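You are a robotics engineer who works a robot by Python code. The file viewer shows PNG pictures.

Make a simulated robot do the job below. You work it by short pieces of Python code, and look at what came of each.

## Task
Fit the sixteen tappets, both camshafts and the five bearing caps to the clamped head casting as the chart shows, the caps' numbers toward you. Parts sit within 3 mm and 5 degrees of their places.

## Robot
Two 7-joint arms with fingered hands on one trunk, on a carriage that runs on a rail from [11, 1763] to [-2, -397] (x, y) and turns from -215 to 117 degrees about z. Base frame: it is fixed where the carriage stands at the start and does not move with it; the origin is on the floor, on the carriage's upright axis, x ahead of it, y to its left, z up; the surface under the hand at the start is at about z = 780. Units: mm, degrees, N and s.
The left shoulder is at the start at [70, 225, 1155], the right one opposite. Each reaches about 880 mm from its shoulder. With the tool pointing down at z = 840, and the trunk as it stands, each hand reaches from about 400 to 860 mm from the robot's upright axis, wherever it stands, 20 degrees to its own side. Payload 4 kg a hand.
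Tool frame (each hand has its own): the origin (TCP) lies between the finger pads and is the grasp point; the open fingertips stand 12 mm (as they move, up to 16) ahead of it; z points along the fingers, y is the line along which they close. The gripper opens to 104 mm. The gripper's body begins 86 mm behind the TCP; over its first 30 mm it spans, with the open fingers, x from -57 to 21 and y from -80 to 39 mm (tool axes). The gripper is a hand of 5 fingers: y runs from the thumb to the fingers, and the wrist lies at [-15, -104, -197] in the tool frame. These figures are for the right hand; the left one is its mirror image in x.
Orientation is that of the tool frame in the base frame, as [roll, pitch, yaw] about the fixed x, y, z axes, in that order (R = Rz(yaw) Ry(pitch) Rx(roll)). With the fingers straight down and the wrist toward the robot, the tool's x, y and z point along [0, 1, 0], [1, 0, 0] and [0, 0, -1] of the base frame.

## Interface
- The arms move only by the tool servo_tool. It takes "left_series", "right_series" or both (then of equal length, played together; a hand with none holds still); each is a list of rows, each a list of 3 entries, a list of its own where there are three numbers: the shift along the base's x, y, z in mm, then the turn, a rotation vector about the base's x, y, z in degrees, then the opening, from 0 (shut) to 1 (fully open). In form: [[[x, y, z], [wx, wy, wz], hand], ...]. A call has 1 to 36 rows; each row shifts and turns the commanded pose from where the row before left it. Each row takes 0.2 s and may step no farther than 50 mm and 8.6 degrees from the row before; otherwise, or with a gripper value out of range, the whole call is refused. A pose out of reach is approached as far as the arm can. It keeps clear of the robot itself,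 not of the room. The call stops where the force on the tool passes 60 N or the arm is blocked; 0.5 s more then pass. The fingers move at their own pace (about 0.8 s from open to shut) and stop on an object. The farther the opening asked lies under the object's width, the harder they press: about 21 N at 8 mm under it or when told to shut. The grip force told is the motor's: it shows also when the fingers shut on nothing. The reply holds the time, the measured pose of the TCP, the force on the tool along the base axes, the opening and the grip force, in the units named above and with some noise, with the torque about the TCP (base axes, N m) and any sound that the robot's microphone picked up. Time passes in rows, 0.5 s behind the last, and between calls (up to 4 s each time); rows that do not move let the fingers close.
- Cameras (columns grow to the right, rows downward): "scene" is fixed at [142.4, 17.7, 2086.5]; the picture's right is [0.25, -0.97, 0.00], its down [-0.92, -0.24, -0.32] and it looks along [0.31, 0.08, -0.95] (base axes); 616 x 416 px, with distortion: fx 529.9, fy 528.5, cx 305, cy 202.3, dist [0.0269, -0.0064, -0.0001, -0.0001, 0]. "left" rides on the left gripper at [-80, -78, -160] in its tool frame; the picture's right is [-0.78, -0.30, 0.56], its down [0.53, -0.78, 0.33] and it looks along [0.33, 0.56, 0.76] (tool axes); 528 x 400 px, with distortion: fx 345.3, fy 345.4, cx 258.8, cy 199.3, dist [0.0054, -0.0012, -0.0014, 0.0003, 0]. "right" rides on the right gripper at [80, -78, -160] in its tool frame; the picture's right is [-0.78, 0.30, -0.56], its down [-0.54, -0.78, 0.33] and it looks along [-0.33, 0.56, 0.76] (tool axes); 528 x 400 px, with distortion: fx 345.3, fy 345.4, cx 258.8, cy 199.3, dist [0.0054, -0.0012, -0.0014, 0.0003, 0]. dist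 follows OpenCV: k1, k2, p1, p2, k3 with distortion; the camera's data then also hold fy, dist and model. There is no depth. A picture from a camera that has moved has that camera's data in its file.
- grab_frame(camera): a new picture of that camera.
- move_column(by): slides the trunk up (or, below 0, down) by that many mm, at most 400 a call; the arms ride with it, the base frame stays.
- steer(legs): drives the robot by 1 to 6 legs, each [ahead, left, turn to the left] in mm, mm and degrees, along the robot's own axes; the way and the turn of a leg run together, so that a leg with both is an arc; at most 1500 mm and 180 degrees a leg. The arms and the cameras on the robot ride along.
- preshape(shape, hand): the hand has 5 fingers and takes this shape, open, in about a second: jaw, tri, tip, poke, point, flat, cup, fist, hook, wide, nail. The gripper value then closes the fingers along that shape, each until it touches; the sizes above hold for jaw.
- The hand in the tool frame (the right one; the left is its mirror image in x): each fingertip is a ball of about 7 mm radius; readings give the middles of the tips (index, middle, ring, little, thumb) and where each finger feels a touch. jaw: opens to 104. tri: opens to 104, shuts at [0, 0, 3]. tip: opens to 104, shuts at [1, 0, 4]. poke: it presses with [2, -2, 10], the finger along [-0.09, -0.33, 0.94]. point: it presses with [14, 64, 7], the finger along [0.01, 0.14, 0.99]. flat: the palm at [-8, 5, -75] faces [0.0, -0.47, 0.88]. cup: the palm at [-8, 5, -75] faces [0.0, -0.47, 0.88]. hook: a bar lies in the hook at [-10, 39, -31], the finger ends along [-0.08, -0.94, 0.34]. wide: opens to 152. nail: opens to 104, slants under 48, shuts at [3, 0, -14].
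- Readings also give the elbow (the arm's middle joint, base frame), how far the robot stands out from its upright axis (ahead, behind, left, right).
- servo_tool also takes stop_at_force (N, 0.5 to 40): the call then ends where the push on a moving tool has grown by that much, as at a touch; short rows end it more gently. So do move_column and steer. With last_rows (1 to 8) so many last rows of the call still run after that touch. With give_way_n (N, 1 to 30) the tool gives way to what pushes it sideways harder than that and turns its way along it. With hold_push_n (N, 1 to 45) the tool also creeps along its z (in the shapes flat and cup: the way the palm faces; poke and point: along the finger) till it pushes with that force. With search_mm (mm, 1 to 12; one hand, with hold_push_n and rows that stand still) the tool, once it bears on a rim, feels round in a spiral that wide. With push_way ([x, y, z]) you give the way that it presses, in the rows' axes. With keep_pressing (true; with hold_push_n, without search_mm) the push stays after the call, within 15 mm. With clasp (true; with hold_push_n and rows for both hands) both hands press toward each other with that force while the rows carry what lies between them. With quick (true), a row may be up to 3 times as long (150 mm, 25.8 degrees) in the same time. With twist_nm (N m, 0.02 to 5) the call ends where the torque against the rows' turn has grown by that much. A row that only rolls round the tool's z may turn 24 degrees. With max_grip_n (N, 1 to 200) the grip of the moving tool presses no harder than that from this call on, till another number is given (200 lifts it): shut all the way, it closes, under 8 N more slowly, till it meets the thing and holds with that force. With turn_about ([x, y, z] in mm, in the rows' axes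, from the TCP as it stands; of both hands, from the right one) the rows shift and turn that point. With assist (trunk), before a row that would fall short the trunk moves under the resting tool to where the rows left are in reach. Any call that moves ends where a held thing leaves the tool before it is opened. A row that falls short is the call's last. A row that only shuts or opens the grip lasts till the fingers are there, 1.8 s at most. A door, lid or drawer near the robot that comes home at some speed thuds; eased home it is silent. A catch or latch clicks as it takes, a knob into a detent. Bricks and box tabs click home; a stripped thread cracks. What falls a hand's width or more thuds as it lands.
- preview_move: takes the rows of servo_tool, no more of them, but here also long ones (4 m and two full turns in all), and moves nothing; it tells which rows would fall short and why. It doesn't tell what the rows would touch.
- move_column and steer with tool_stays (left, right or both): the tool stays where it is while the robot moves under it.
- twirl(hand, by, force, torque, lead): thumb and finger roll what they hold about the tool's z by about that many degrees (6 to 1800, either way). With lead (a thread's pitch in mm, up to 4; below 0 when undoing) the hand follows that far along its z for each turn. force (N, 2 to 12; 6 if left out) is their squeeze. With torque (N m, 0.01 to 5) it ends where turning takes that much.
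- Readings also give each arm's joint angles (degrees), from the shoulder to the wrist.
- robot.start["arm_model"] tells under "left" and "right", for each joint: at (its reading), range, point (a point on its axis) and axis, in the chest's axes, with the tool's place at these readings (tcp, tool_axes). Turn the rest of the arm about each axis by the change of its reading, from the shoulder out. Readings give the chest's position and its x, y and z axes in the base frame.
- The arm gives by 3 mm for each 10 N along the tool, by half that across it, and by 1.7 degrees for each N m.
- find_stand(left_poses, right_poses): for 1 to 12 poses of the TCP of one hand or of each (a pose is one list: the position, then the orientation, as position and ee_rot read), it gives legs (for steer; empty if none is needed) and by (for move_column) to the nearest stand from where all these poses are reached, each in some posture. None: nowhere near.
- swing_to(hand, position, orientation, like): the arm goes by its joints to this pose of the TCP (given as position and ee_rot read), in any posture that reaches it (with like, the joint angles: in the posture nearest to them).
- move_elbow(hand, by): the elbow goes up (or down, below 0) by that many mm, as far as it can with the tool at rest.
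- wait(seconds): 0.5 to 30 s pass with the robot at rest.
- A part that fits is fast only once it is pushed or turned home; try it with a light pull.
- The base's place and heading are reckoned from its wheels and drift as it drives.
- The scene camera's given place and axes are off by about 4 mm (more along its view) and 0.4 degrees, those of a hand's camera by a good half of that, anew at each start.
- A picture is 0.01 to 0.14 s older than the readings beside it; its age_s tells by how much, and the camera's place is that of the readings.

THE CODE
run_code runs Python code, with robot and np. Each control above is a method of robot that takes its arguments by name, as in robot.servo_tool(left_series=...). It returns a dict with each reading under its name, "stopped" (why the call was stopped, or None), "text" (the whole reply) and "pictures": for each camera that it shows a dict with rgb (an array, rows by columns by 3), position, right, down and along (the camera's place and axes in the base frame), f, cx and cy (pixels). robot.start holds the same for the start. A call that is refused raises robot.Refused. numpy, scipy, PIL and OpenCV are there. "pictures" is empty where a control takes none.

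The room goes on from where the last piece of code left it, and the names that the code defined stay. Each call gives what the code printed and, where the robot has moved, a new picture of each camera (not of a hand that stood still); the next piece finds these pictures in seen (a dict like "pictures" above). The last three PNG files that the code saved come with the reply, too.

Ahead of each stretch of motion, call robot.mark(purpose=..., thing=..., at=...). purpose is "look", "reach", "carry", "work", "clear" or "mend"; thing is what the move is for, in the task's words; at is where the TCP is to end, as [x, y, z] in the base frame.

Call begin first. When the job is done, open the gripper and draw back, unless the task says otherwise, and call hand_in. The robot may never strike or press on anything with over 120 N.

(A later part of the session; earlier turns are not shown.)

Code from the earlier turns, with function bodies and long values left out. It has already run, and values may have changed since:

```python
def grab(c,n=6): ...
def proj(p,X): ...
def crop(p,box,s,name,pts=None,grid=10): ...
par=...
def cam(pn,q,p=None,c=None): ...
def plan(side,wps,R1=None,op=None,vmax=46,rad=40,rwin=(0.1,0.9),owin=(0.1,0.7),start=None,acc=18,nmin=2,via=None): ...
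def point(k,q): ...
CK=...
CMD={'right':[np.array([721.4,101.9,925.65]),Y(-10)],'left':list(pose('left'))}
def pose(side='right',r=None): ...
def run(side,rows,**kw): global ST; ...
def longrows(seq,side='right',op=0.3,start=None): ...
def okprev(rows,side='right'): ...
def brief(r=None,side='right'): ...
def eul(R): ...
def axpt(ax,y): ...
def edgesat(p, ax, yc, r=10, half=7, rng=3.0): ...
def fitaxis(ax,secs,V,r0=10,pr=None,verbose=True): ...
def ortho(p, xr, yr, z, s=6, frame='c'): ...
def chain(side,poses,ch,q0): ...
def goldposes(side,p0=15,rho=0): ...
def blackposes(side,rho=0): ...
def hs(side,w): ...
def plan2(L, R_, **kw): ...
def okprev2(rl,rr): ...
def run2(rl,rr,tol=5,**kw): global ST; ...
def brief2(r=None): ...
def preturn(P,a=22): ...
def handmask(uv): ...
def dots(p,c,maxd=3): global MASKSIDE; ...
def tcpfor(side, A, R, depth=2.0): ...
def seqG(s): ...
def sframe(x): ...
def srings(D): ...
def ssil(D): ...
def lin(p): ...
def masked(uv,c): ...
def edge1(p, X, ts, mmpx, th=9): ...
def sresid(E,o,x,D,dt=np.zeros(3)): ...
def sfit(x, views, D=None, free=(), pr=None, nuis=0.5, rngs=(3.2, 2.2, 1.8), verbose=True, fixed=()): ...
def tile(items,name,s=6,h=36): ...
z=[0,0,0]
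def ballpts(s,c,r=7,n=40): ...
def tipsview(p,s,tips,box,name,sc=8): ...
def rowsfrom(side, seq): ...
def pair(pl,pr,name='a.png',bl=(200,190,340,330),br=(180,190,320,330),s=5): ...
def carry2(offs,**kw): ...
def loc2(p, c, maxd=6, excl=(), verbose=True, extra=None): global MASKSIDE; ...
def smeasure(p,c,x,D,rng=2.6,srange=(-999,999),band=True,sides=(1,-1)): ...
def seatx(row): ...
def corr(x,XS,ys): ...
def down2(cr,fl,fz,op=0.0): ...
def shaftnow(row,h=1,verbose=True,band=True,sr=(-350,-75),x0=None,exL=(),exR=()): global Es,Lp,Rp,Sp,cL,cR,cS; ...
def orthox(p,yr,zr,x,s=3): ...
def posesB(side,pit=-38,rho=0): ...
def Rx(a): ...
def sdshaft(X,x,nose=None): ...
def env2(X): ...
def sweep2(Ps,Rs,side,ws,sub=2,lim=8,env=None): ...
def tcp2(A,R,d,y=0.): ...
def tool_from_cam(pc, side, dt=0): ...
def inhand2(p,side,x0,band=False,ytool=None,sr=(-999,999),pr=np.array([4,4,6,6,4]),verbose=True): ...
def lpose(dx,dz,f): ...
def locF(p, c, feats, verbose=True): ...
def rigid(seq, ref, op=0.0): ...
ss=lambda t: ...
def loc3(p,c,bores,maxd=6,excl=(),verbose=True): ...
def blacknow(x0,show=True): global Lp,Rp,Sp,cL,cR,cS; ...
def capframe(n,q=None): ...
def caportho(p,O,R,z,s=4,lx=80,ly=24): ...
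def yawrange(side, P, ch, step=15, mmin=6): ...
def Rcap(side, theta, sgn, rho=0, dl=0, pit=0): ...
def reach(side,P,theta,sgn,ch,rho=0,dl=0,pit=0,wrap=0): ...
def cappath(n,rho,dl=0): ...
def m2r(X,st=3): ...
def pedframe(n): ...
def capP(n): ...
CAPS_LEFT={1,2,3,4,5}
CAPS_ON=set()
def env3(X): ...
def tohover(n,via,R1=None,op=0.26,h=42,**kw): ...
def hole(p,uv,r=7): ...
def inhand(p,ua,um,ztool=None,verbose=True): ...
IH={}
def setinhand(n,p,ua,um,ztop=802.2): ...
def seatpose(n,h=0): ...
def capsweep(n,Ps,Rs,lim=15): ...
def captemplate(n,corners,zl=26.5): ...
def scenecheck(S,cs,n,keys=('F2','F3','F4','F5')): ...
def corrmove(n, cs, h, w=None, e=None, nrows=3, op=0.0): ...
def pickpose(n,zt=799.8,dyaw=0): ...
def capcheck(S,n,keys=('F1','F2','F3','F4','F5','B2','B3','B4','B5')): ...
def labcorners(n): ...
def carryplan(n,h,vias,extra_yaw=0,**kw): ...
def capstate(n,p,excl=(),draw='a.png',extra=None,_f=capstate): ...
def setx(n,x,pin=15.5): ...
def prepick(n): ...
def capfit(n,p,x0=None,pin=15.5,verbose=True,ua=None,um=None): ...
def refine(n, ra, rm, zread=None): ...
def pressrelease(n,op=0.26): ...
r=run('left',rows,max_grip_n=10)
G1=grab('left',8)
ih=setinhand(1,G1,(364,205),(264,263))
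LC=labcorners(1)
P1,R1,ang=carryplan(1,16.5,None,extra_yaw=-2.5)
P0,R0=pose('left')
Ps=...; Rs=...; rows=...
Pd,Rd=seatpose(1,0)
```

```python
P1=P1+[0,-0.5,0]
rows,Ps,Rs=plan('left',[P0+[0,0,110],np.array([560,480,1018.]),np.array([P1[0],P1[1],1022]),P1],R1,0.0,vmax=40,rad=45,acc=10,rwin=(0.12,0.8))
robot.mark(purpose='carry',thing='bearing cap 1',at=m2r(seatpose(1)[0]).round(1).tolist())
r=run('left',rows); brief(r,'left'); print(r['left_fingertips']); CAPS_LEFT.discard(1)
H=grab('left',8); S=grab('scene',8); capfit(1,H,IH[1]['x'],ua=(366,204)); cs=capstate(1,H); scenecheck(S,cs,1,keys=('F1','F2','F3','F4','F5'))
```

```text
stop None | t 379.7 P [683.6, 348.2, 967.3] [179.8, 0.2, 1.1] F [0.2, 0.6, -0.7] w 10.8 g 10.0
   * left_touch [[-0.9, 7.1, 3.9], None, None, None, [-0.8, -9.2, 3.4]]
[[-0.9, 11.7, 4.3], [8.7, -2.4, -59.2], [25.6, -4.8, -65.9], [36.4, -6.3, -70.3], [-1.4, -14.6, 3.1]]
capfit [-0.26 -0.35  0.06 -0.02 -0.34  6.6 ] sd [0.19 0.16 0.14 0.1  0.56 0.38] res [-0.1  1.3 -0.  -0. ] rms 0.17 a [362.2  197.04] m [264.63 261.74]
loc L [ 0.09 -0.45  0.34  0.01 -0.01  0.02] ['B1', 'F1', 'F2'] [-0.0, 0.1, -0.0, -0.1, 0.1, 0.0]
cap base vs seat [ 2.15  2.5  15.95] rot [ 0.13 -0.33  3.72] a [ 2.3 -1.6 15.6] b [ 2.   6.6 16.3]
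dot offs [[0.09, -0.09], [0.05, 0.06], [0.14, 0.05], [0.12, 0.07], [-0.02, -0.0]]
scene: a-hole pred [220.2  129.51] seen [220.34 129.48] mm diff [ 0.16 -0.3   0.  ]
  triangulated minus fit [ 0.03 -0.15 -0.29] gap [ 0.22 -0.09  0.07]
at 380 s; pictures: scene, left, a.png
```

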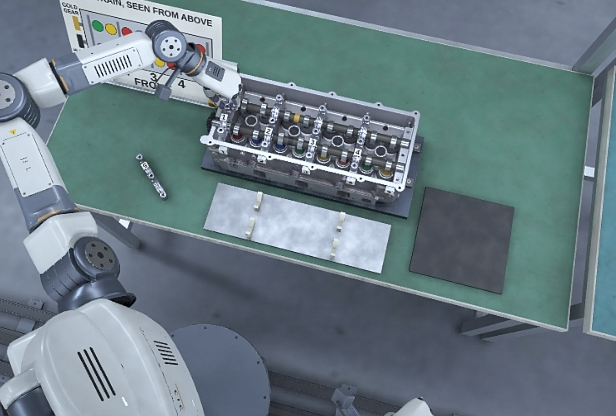

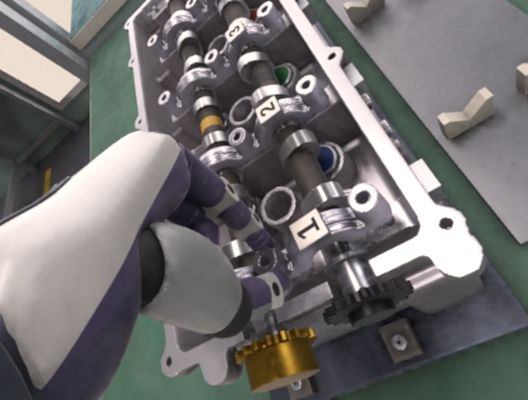

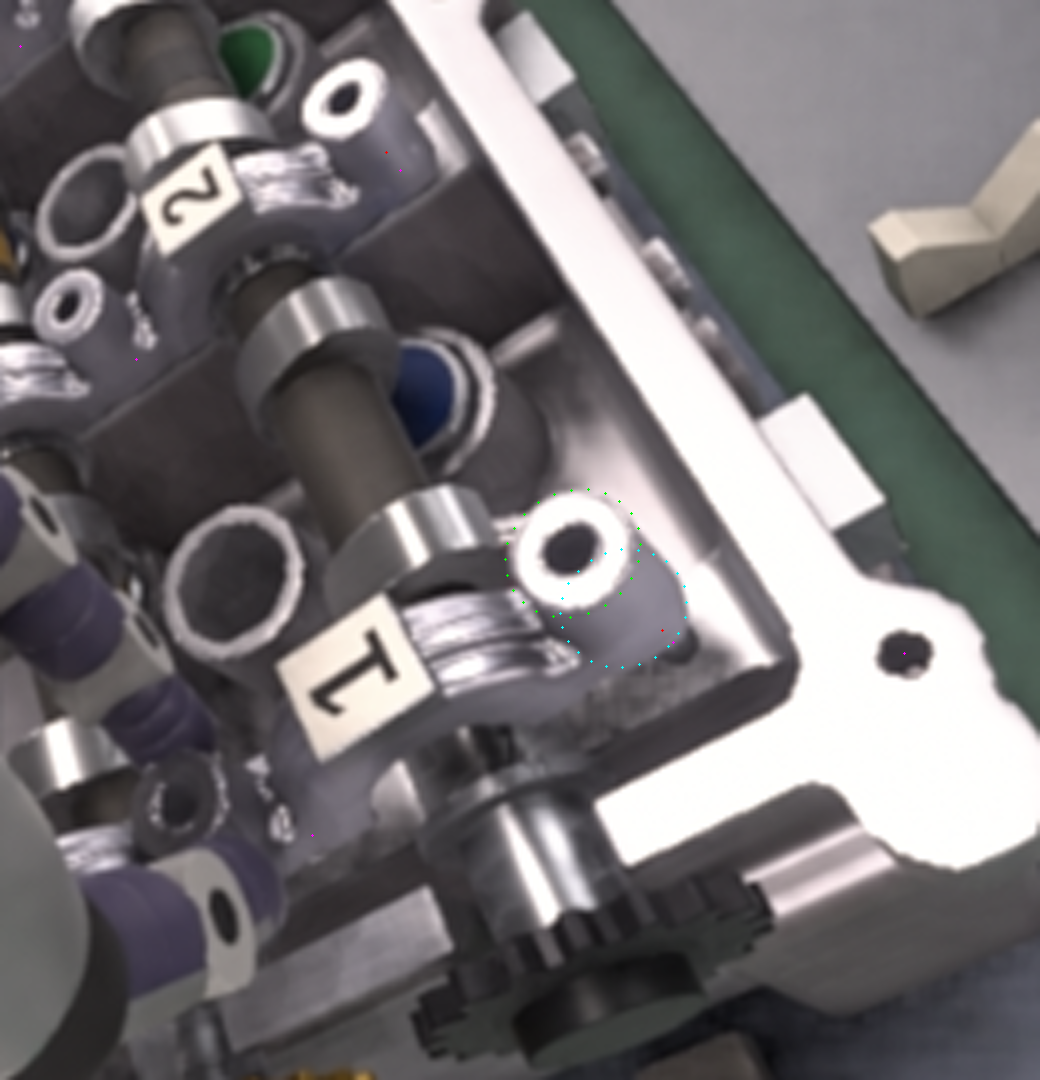

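```python
rows=corrmove(1,cs,14.0,w=[0,0,cs['w'][2]],nrows=3)+[[[0,0,-3],z,0.0]]*2
r=run('left',rows,stop_at_force=4); brief(r,'left'); print(r['left_fingertips'])
H=grab('left',8); S=grab('scene',8); capfit(1,H,IH[1]['x'],ua=(363,199)); cs=capstate(1,H); scenecheck(S,cs,1,keys=('F1','F2','F3','F4','F5'))
```

```text
dP [-2.24 -2.53 -1.95]
stop None | t 381.1 P [681.5, 346.1, 957.7] [179.8, 0.2, -2.1] F [0.7, 0.0, -0.6] w 10.8 g 10.2
   * left_touch [[-0.9, 6.8, 3.2], None, None, None, [-1.1, -9.2, 2.9]]
[[-0.9, 11.7, 4.3], [8.7, -2.4, -59.2], [25.6, -4.8, -65.9], [36.4, -6.3, -70.3], [-1.4, -14.6, 3.1]]
capfit [-0.23 -0.37  0.07 -0.02 -0.38  6.65] sd [0.19 0.16 0.14 0.1  0.56 0.38] res [-0.   1.4  0.   0. ] rms 0.16 a [362.11 197.03] m [264.39 260.95]
loc L [ 0.25 -0.38  0.65 -0.01  0.02  0.08] ['B1', 'F1', 'F2'] [0.0, 0.1, -0.0, -0.1, -0.0, -0.0]
cap base vs seat [-0.2  -0.24  8.24] rot [ 0.12 -0.43  0.29] a [-0.2 -0.6  7.8] b [-0.2  0.1  8.7]
dot offs [[0.08, -0.09], [0.05, 0.06], [0.16, 0.05], [0.12, 0.07], [-0.01, -0.0]]
scene: a-hole pred [219.96 131.84] seen [219.94 131.89] mm diff [-0.12  0.02  0.  ]
  triangulated minus fit [ 0.   -0.01 -0.02] gap [-0.1   0.04 -0.03]
at 381 s; pictures: scene, left, a.png
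```

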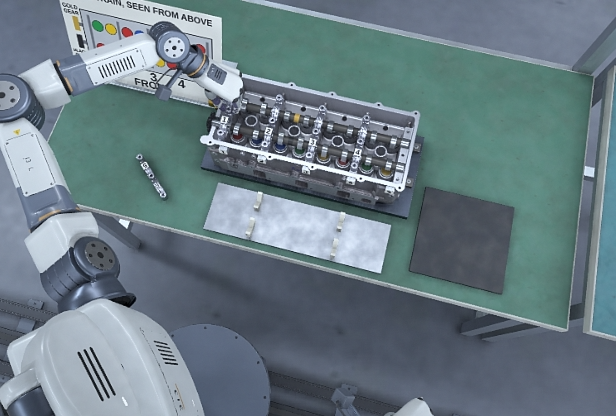

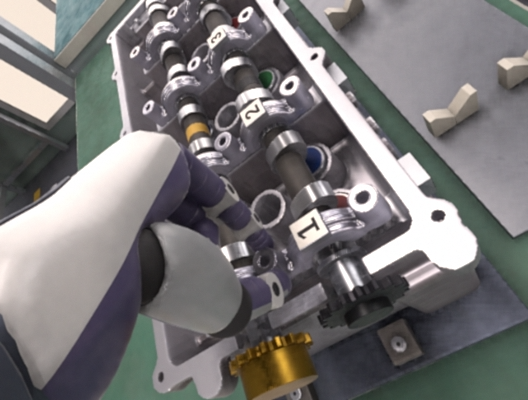

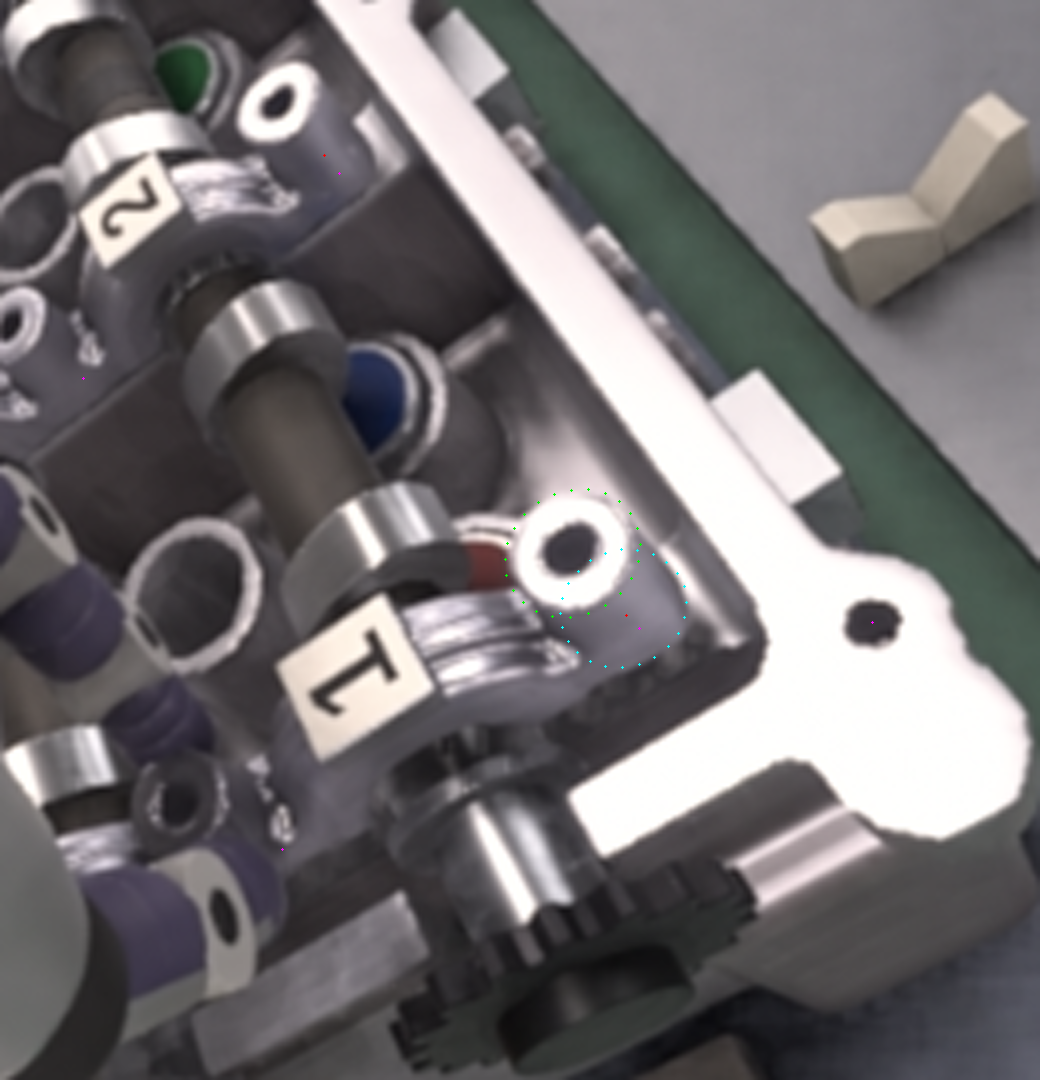

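```python
rows=[[[0.1,0.2,-1.0],[0,0,-0.15],0.0]]+[[[0,0,-1.7],z,0.0]]*7
Pprev=cs['Pt'].copy(); Cxy=CMD['left'][0][:2]+[0.1,0.2]
r=run('left',rows,stop_at_force=4); brief(r,'left'); print(r['left_fingertips'],r['left_ft_torque']); CMD['left'][0][:2]=Cxy
H=grab('left',8); S=grab('scene',8); capfit(1,H,IH[1]['x'],ua=(363,199)); cs=capstate(1,H); scenecheck(S,cs,1,keys=('F1','F2','F3','F4','F5')); print(cs['Pt']-Pprev)
```

```text
resync [1.  0.1 5.3]
stop stopped in row 8 (left hand): the force on the tool changed by as much as was asked; the commanded pose now lies on the row's line, as far along as the tool got | t 383.2 P [681.4, 345.7, 951.3] [179.8, 0.2, -2.1] F [-0.1, 0.4, 1.2] w 9.9 g 9.7
   * left_touch [[-1.0, 7.4, 4.0], None, None, None, [-0.5, -8.6, 3.6]]
   * stopped in row 8 (left hand) the force on the tool changed by as much as was asked; the commanded pose now lies on the row's line, as far along as the tool got
[[-0.9, 11.7, 4.3], [8.7, -2.4, -59.2], [25.6, -4.8, -65.9], [36.4, -6.3, -70.3], [0.0, -13.7, 3.4]] [-0.01, -0.02, 0.02]
capfit [ 0.1  -0.52  0.08 -0.02  0.29  5.72] sd [0.2  0.16 0.14 0.1  0.56 0.38] res [ 0.5  1.4  0.  -0. ] rms 0.16 a [361.87 198.75] m [262.98 261.58]
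loc L [ 0.24 -0.65 -0.33 -0.    0.02  0.02] ['B1', 'F1', 'F2'] [0.1, 0.1, -0.1, -0.0, 0.1, -0.0]
cap base vs seat [-0.07  0.67  0.11] rot [ 0.14  0.21 -0.55] a [-0.1  1.3  0.3] b [-0.1  0.1 -0.1]
dot offs [[0.09, -0.09], [0.05, 0.06], [0.16, 0.05], [0.12, 0.07], [-0.02, -0.0]]
scene: a-hole pred [219.77 132.91] seen [219.9  132.88] mm diff [ 0.16 -0.27 -0.  ]
  triangulated minus fit [ 0.02 -0.13 -0.25] gap [ 0.21 -0.09  0.06]
[-0.02165199  0.76256374 -8.1170031 ]
at 383 s; pictures: scene, left, a.png
```

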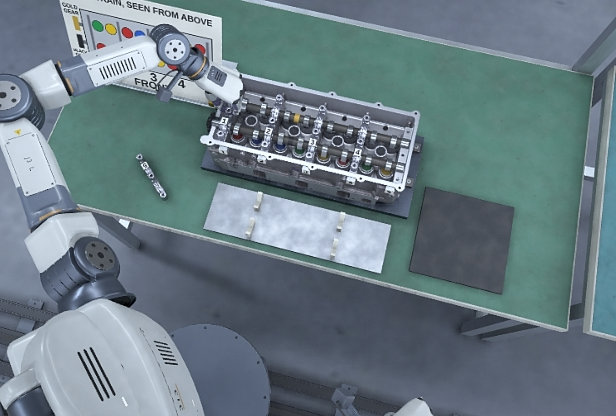

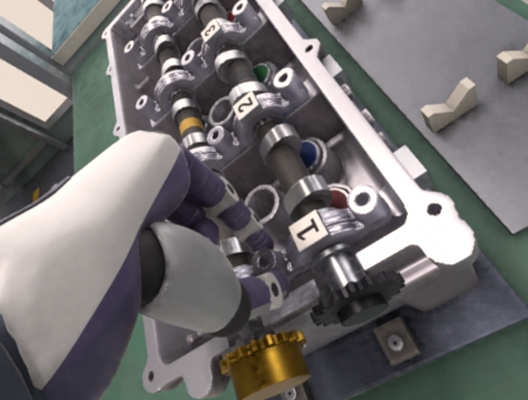

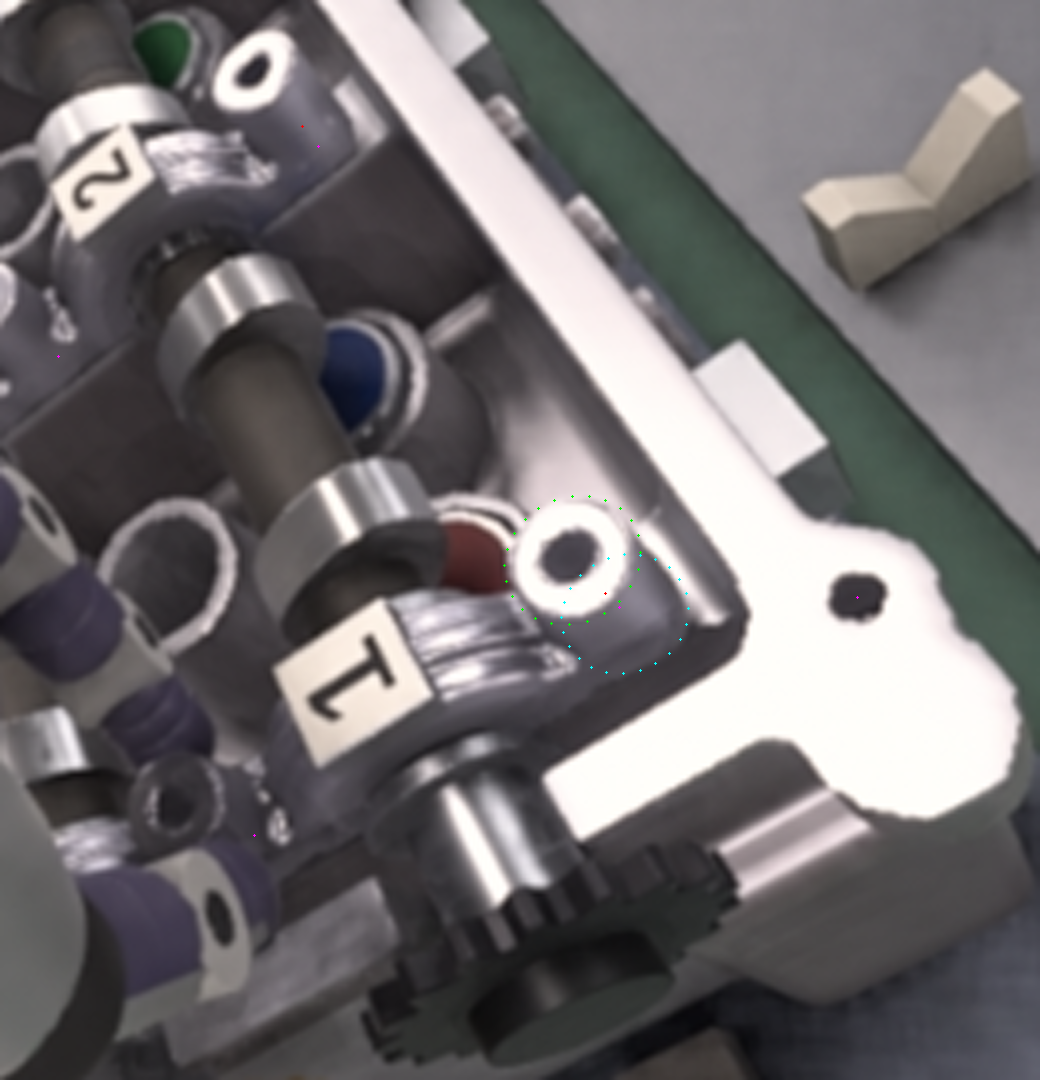

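```python
CAPS_ON.add(1)
P0,R0=pose('left'); Pst=P0+[0,-2,0]
for dy in(0,5,10):
    P5g,R5g=pickpose(5,zt=802.6,dyaw=dy); P5h=P5g+[0,0,6]
    rows,Ps,Rs=plan('left',[Pst+[0,0,62],np.array([590,440,1005.]),P5h+[0,0,110],P5h],R5g,0.26,vmax=46,rad=50,acc=13,rwin=(0.08,0.86),start=(Pst,R0))
    for r_ in rows: r_[2]=0.26
    rows[0][2]=0.2; rows[1][2]=0.22
    print(dy,len(rows),np.round(np.sum([r_[1] for r_ in rows],0),1),sweep2(list(Ps)+[P5h-[0,0,8]],list(Rs)+[R5g],'left',[22,22,24]+[28.4]*(len(Ps)-2),env=env3,lim=15),okprev([[[0,-2,0],z,0.2]]+rows+[[[0,0,-8],z,0.26]],'left'))
print(Ps.round())
print([ (j['range']) for j in robot.start['arm_model']['left']['joints']] if 'joints' in robot.start['arm_model']['left'] else robot.start['arm_model']['left'])
```

```text
0 24 [   0.     0.  -130.1] {'table': (8.7, 24), 'left': (0.3, 0), 'ped': (13.0, 0), 'gold': (12.1, 0), 'black': (7.7, 0), 'cap1': (-1.6, 0), 'cap5': (2.6, 24), 'gears': (4.7, 0)} True
5 23 [   0.     0.  -125.1] {'table': (8.7, 23), 'left': (0.4, 0), 'ped': (13.1, 0), 'gold': (12.1, 0), 'black': (7.8, 0), 'cap1': (-1.6, 0), 'cap5': (2.7, 23), 'gears': (4.7, 0)} True
10 22 [   0.     0.  -120.1] {'table': (8.7, 22), 'left': (0.5, 0), 'ped': (13.2, 0), 'gold': (12.2, 0), 'black': (7.8, 0), 'cap1': (-1.6, 0), 'cap5': (2.9, 22), 'gears': (4.8, 0)} True
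[[ 680.  344.  951.]
 [ 680.  344.  956.]
 [ 680.  344.  966.]
 [ 679.  345.  983.]
 [ 671.  354. 1002.]
 [ 657.  368. 1010.]
 [ 642.  385. 1010.]
 [ 627.  401. 1008.]
 [ 612.  417. 1006.]
 [ 597.  433. 1001.]
 [ 584.  449.  993.]
 [ 572.  464.  982.]
 [ 561.  479.  969.]
 [ 551.  493.  955.]
 [ 540.  507.  941.]
 [ 532.  519.  925.]
 [ 526.  527.  905.]
 [ 523.  531.  883.]
 [ 522.  532.  861.]
 [ 522.  532.  839.]
 [ 522.  532.  822.]
 [ 522.  532.  812.]
 [ 522.  532.  809.]]
{'at': [104.61, 45.34, -59.09, 117.73, 82.48, -109.8, 66.78], 'range': [[-66.0, 170.0], [-23.0, 147.0], [-147.0, 147.0], [2.0, 144.0], [-164.0, 164.0], [-115.0, 115.0], [-172.0, 172.0]], 'point': [[70.0, 155.0, 0.0], [70.0, 225.0, 0.0], [139.4, 297.5, 18.1], [310.5, 454.7, 73.3], [336.2, 373.2, 133.1], [356.1, 185.0, 240.5], [389.1, 185.0, 196.6]], 'axis': [[0.0, -1.0, 0.0], [-0.2523, 0.0, 0.9676], [-0.6802, -0.7112, -0.1774], [0.57, -0.3611, -0.738], [-0.0914, 0.8647, -0.4938], [-0.7349, -0.3932, -0.5525], [-0.6013, 0.0011, 0.7991]], 'slides': [False, False, False, False, False, False, False], 'tcp': [460.3, 169.8, 43.2], 'tool_axes': [[0.0016, 1.0, -0.0001], [1.0, -0.0016, -0.0007], [-0.0007, -0.0001, -1.0]]}
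at 383 s; pictures: scene
```

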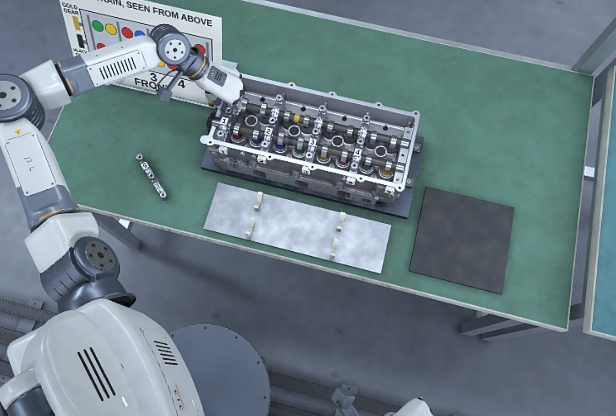

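```python
P0,R0=pose('left')
robot.mark(purpose='work',thing='bearing cap 1',at=P0.round(1).tolist())
r=run('left',[[[0,0,-2.5],z,0.0],[z,z,0.0]]); brief(r,'left')
robot.mark(purpose='clear',thing='bearing cap 1',at=(P0+[0,0,50]).round(1).tolist())
r=run('left',[[[0,-0.7,2.5],z,0.1],[z,z,0.2]]); brief(r,'left'); print(r['left_fingertips'])
Pst,R0=pose('left')
P5g,R5g=pickpose(5,zt=802.6,dyaw=2); P5h=P5g+[0,0,6]
rows,Ps,Rs=plan('left',[Pst+[0,0,62],np.array([590,440,1005.]),P5h+[0,0,110],P5h],R5g,0.26,vmax=46,rad=50,acc=13,rwin=(0.08,0.86))
for r_ in rows: r_[2]=0.26
rows[0][2]=0.2; rows[1][2]=0.22
if okprev(rows+[[[0,0,-8],z,0.26]],'left'):
    robot.mark(purpose='reach',thing='bearing cap 5',at=P5g.round(1).tolist())
    r=run('left',rows); brief(r,'left'); print(r['left_fingertips'],r['left_joint angles'])
    K5,T5=prepick(5); S=grab('scene',8); capcheck(S,1,keys=('F2','F3','F4','F5','B2','B3','B4','B5'))
```

```text
stop None | t 383.7 P [681.4, 345.7, 951.0] [179.7, 0.1, -2.1] F [-0.1, 0.0, 2.5] w 9.9 g 9.7
   * left_touch [[-0.5, 7.1, 4.6], None, None, None, [-0.4, -8.6, 3.1]]
stop None | t 385.2 P [681.1, 344.7, 952.4] [179.7, 0.2, -2.1] F [0.4, -2.4, 2.0] w 18.5 g 0.2
   * left_touch [None, None, None, None, [-2.7, -20.8, 9.7]]
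[[-0.9, 17.0, 5.7], [8.7, -2.4, -59.2], [25.6, -4.8, -65.9], [36.4, -6.3, -70.3], [-0.2, -17.0, 3.2]]
stop None | t 390.2 P [523.5, 532.9, 807.8] [179.6, 0.1, -130.3] F [0.0, 0.3, 0.9] w 27.3 g 0.1
[[0.2, 21.0, 4.1], [8.4, -4.0, -48.3], [25.4, -6.8, -55.2], [35.7, -7.0, -61.6], [0.0, -22.3, 1.9]] [25.9, 97.1, -63.4, 109.0, 97.3, -87.9, -161.8]
[[360.9, 213.4], [262.9, 268.0]] [362.7 212.8] [264.9 267.3] [[-59.5, -3.4, 4.2], [3.1, -1.6, 4.3]] len 62.6 yaw 1.6
cap 1 holes off (x,y) a/m/b [[0.6, -0.7], [0.7, -0.2], [0.6, -0.7]]
at 390 s; pictures: scene, left
```

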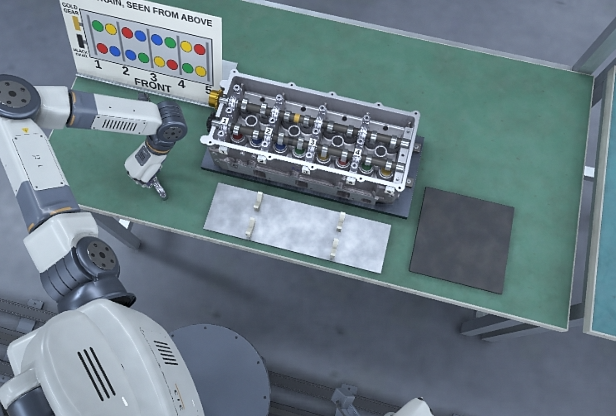

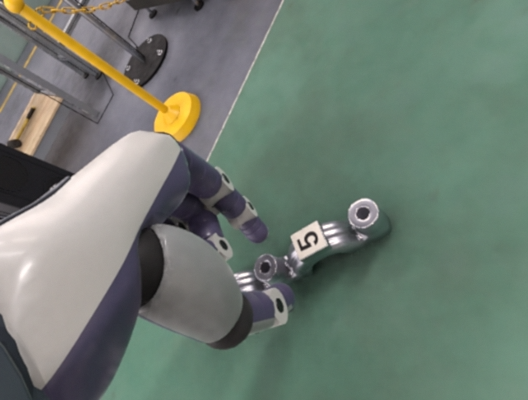

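```python
P0,R0=pose('left'); P1=P0+R0@[3.4,-0.4,0]+[0,0,-3.8]
rows,Ps,Rs=plan('left',[P1],R0,0.26,vmax=20,acc=8); rows+=[[z,z,0.0]]*3
r=run('left',rows,max_grip_n=10); brief(r,'left'); print(r['left_fingertips'])
```

```text
stop None | t 392.8 P [522.0, 529.1, 803.5] [179.6, 0.0, -130.3] F [0.3, 0.3, -0.6] w 10.4 g 10.2
   * left_mean force [-0.14, 0.07, -0.1]
   * left_touch [[-0.3, 7.5, 3.7], None, None, None, [0.1, -9.1, 2.2]]
   * right_mean force [-0.08, -0.16, -0.22]
[[-0.8, 12.0, 3.4], [8.0, -3.4, -57.2], [24.5, -6.9, -63.0], [36.1, -7.7, -68.7], [-0.2, -14.0, 2.8]]
at 393 s; pictures: scene, left
```

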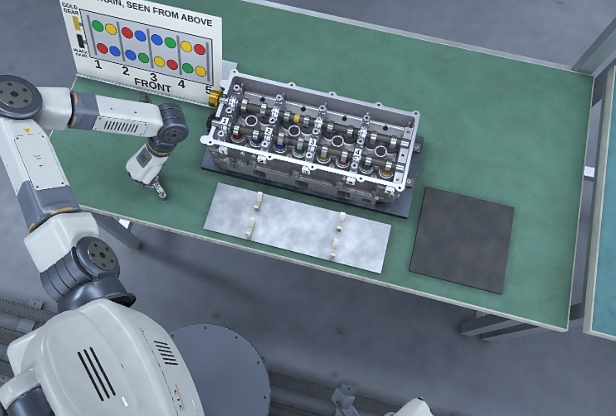

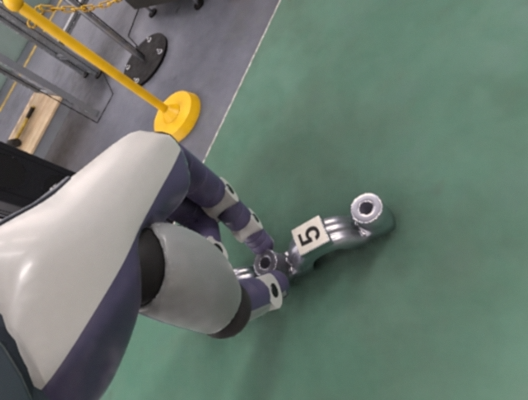

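```python
G5=grab('left',8)
ih=setinhand(5,G5,(366,208),(265,263)); LC=labcorners(5)
crop(G5,(240,170,400,290),6,'a.png',pts=list(LC)+[ih['a'],ih['m']])
print(tool_from_cam(cam(None,par,G5,'L'),'left')[0])
r=robot.wait(seconds=0.5); print(r['left_fingertips'],r['left_touch'],r['left_grip_width'])
```

```text
cap in tool [[-62.62  -3.37   0.78]
 [  0.54  -0.86   0.92]] len 63.2 yaw 2.28
[522.22207026 530.24971818 803.12276207]
[[-0.8, 12.0, 3.4], [8.4, -2.3, -57.9], [24.7, -5.7, -64.5], [36.7, -6.3, -69.6], [-0.2, -14.0, 2.8]] [[0.4, 6.9, 3.9], None, None, None, [-0.1, -7.6, 3.2]] 10.4
at 393 s; pictures: scene, a.png
```

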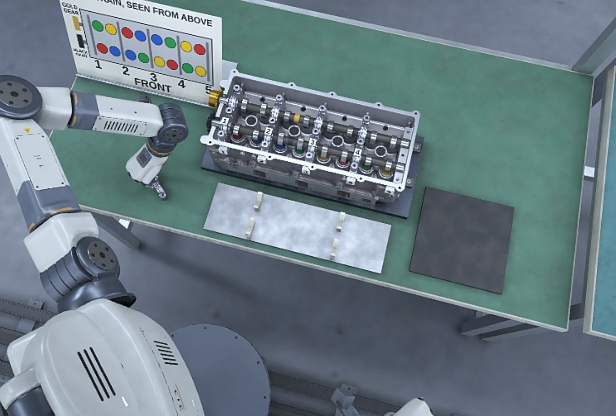

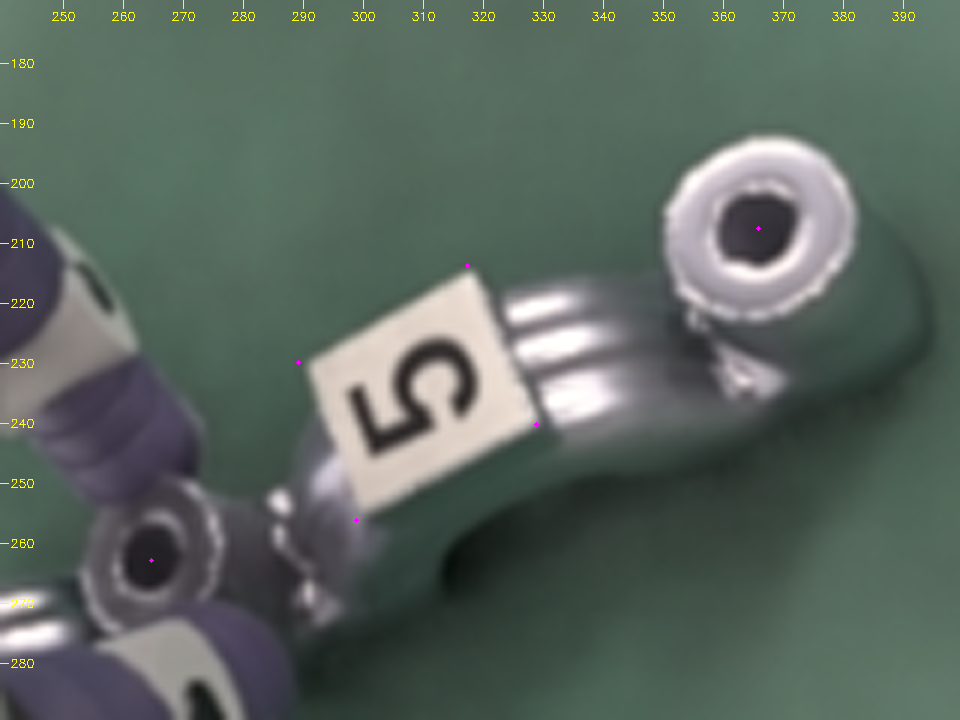

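```python
refine(5,(366.25,207.6),(264.6,262.6),zread=0.3)
LC=labcorners(5); captemplate(5,LC); capfit(5,G5)
P1,R1,ang=carryplan(5,17.5,None,extra_yaw=-2.0); P0,R0=pose('left'); P1=P1+[-0.7,-0.3,0]; print(P1,ang,eul(R1),P0)
Pl=P0+[0,0,16]
rows,Ps,Rs=plan('left',[P0+[0,0,110],np.array([560,450,1020.]),np.array([P1[0],P1[1],1024]),P1],R1,0.0,vmax=42,rad=45,acc=10,rwin=(0.06,0.72),start=(Pl,R0))
print(len(rows),np.round(np.sum([r_[1] for r_ in rows],0),1),capsweep(5,Ps,Rs,25),sweep2(Ps,Rs,'left',12,env=env3,lim=25))
Pd,Rd=seatpose(5,0); print('at seat',sweep2([Pd+[0,0,16],Pd],[Rd,Rd],'left',12,env=env3,sub=4,lim=12),sweep2([Pd+[0,0,16],Pd],[Rd,Rd],'left',24,env=env3,sub=4,lim=12))
lift=[[[0,0,6],z,0.0],[[0,0,10],z,0.0]]
if okprev(lift+rows+longrows([(P1+[0,0,-20],R1)],'left',0.0,start=(P1,R1)),'left'):
    robot.mark(purpose='carry',thing='bearing cap 5',at=m2r(seatpose(5)[0]).round(1).tolist())
    r=run('left',lift); brief(r,'left'); print(r['left_fingertips'])
    H=grab('left',6); capfit(5,H,IH[5]['x'],ua=(365,205))
```

```text
z by length 0.06 by reading 0.3 m [ 0.22 -0.95  0.18] yaw 2.64
label corners in cap frame [[-40.6, -7.9, 26.5], [-40.6, 8.2, 26.5], [-22.6, 8.2, 26.5], [-22.6, -7.9, 26.5]]
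capfit [ 0.   -0.   -0.   -0.   -0.01  0.01] sd [0.21 0.17 0.14 0.1  0.55 0.37] res [-0.  0. -0.  0.] rms 0.05 a [365.93 207.51] m [264.51 262.98]
[678.90419096 -78.05139285 969.79702454] 130.72015745328855 [-180.0, 0.0, 0.63] [520.186 529.136 804.799]
28 [  0.    0.  130.7] {'table': (21.1, 0), 'plates': (13.2, 27), 'front': (11.3, 27), 'right': (10.0, 27), 'ped': (8.4, 27), 'gold': (5.5, 27), 'black': (5.6, 27)} {'right': (16.8, 27), 'gold': (21.1, 27), 'black': (20.0, 27), 'cap5': (10.2, 0)}
at seat {'right': (-0.6, 0), 'ped': (10.7, 0), 'gold': (11.3, 0), 'black': (9.9, 0)} {'right': (-0.6, 0), 'gold': (9.7, 0), 'black': (7.6, 0)}
stop None | t 394.3 P [521.6, 529.5, 819.2] [179.6, 0.0, -130.3] F [0.6, 0.0, -0.3] w 10.4 g 10.3
   * left_touch [[0.3, 6.2, 3.5], None, None, None, [0.7, -9.1, 3.4]]
[[-0.8, 12.0, 3.4], [8.4, -2.3, -57.9], [25.4, -5.2, -65.2], [36.7, -6.3, -69.6], [-0.2, -14.0, 2.8]]
capfit [-0.02  0.    0.01 -0.   -0.16  0.6 ] sd [0.2  0.17 0.14 0.1  0.55 0.38] res [ 0.2 -0.1 -0.   0. ] rms 0.07 a [365.48 206.55] m [266.47 261.53]
at 394 s; pictures: scene, left
```

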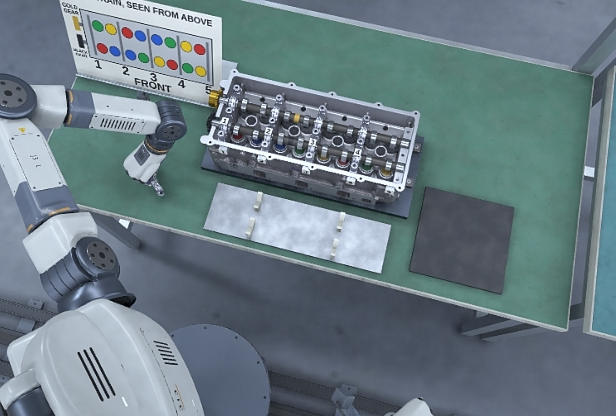

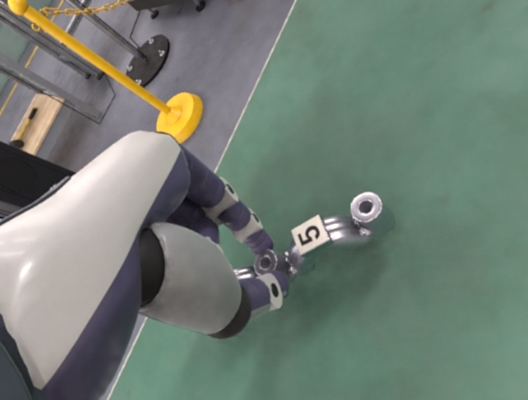

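```python
r=run('left',rows); brief(r,'left'); print(r['left_fingertips'],r['left_joint angles']); CAPS_LEFT.discard(5)
H=grab('left',8); S=grab('scene',8); capfit(5,H,IH[5]['x'],ua=(365,205)); cs=capstate(5,H); scenecheck(S,cs,5,keys=('F1','F2','F3','F4','F5'))
```

```text
stop None | t 400.3 P [679.7, -78.1, 967.9] [179.8, 0.2, 0.2] F [0.4, 0.7, -0.9] w 10.4 g 10.0
   * left_touch [[-1.1, 6.2, 3.4], None, None, None, [0.2, -8.8, 3.2]]
[[-0.8, 12.0, 3.4], [8.4, -2.3, -57.9], [25.4, -5.2, -65.2], [36.7, -6.3, -69.6], [-0.2, -14.0, 2.8]] [75.4, 21.8, -46.0, 41.2, 71.7, -71.5, -33.8]
capfit [-0.01 -0.09  0.02  0.   -0.14  0.87] sd [0.2  0.16 0.14 0.1  0.55 0.38] res [0.  0.5 0.  0. ] rms 0.13 a [365.33 205.96] m [264.05 262.67]
loc L [ 0.57 -0.14  0.04 -0.   -0.    0.  ] ['F5'] [-0.0, 0.0]
cap base vs seat [ 1.11  2.01 15.88] rot [ 0.02  0.17 -1.34] a [ 1.1  3.5 16.1] b [ 1.1  0.5 15.7]
dot offs [[0.57, -1.14], [0.05, 0.06], [0.04, 0.12], [0.12, 0.11], [0.01, -0.01]]
scene: a-hole pred [398.32 172.22] seen [398.44 172.46] mm diff [-0.5  -0.37  0.  ]
  triangulated minus fit [ 0.13 -0.56 -1.17] gap [-0.11  0.09 -0.05]
at 400 s; pictures: scene, left, a.png
```

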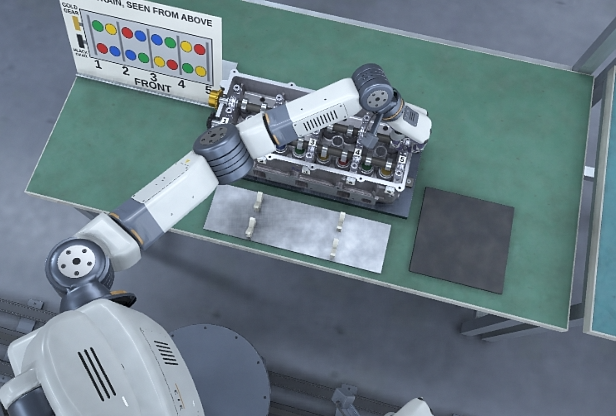

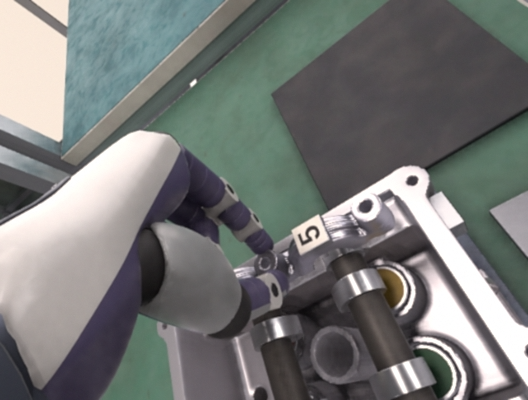

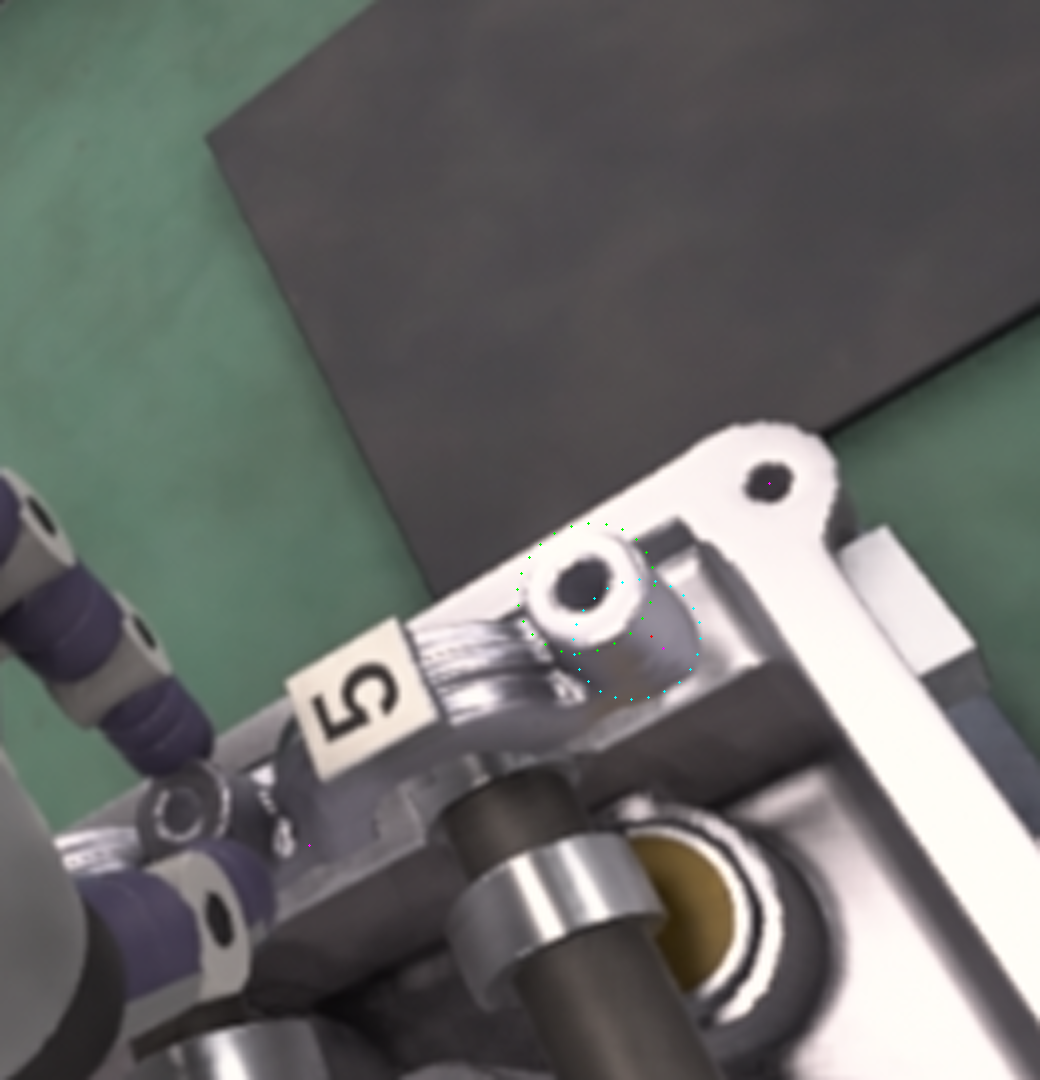

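```python
d=cs['d']; U=proj(d,np.array([point(k,par) for k in('B5','F4','B4')])); print(U.round(1))
tile([(H,U[0],'B5'),(H,U[1],'F4'),(H,(261,390),'h')],'b.png',s=8,h=18)
print([ (k,proj(d,point(k,par)[None])[0].round(1)) for k in CK if k[0]=='h'])
```

```text
[[164.3 325.5]
 [533.7 352. ]
 [184.6 477.1]]
[('h1', array([423.5, 885.8])), ('h2', array([407.5, 949.6])), ('h3', array([312.6, 593.3])), ('h4', array([260.6, 395.8]))]
at 400 s; pictures: b.png
```

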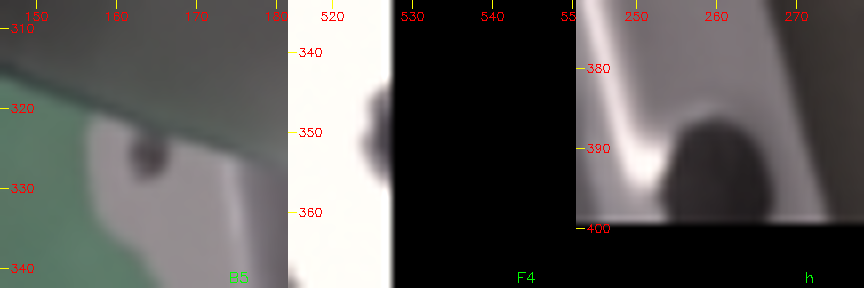

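```python
cs=capstate(5,H,draw=None,extra=[(point('B5',par),np.array([164.1,325.6])),(point('h4',par),np.array([260.2,395.3]))]); scenecheck(S,cs,5,keys=('F2','F3','F4','F5'))
rows=corrmove(5,cs,14.0,w=[0,0,cs['w'][2]+0.1],e=cs['e']+[0,-0.3,-0.4],nrows=2)+[[[0,0,-3],z,0.0]]*2
r=run('left',rows,stop_at_force=4); brief(r,'left'); print(r['left_fingertips'])
H=grab('left',8); S=grab('scene',8); capfit(5,H,IH[5]['x'],ua=(365,206)); cs=capstate(5,H); scenecheck(S,cs,5,keys=('F2','F3','F4','F5'))
U=proj(cs['d'],np.array([point(k,par) for k in('B5','F4','h4')])); print(U.round(1)); tile([(H,U[0],'B5'),(H,U[1],'F4'),(H,U[2],'h')],'b.png',s=8,h=18)
```

```text
loc L [ 0.52 -0.09 -0.07  0.04  0.02  0.04] ['F5'] [-0.2, -0.0, 0.0, -0.3, 0.2, 0.4]
cap base vs seat [ 1.06  2.07 15.77] rot [ 0.06  0.19 -1.31] a [ 1.1  3.5 16. ] b [ 1.   0.6 15.6]
dot offs [[0.05, 0.06], [0.04, 0.12], [0.12, 0.11], [0.01, -0.01]]
scene: a-hole pred [398.3  172.28] seen [398.44 172.46] mm diff [-0.36 -0.38  0.  ]
  triangulated minus fit [ 0.11 -0.5  -1.03] gap [-0.03  0.02 -0.01]
dP [-1.05 -1.76 -1.37]
stop None | t 401.5 P [678.8, -79.5, 961.3] [179.7, 0.4, 1.2] F [0.2, 0.3, -0.9] w 10.4 g 10.2
   * left_touch [[-0.9, 6.7, 3.0], None, None, None, [0.7, -8.9, 2.8]]
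[[-0.8, 12.0, 3.4], [8.4, -2.3, -57.9], [25.4, -5.2, -65.2], [36.7, -6.3, -69.6], [-0.2, -14.0, 2.8]]
capfit [-0.01 -0.09  0.02  0.   -0.11  0.88] sd [0.2  0.17 0.14 0.1  0.55 0.38] res [ 0.   0.5  0.  -0. ] rms 0.12 a [365.28 205.93] m [264.31 263.12]
loc L [ 0.72 -0.6   0.25 -0.    0.    0.01] ['F5'] [-0.0, -0.0]
cap base vs seat [0.22 0.57 8.72] rot [ 0.03  0.23 -0.32] a [0.2 0.9 9. ] b [0.2 0.2 8.5]
dot offs [[0.05, 0.07], [0.08, 0.15], [0.12, 0.08], [0.01, -0.01]]
scene: a-hole pred [398.85 173.99] seen [398.79 174.21] mm diff [-0.57  0.02  0.  ]
  triangulated minus fit [ 0.07 -0.29 -0.61] gap [-0.32  0.25 -0.16]
[[155.9 324.6]
 [533.8 362.3]
 [253.4 397.4]]
at 402 s; pictures: scene, left, a.png, b.png
```

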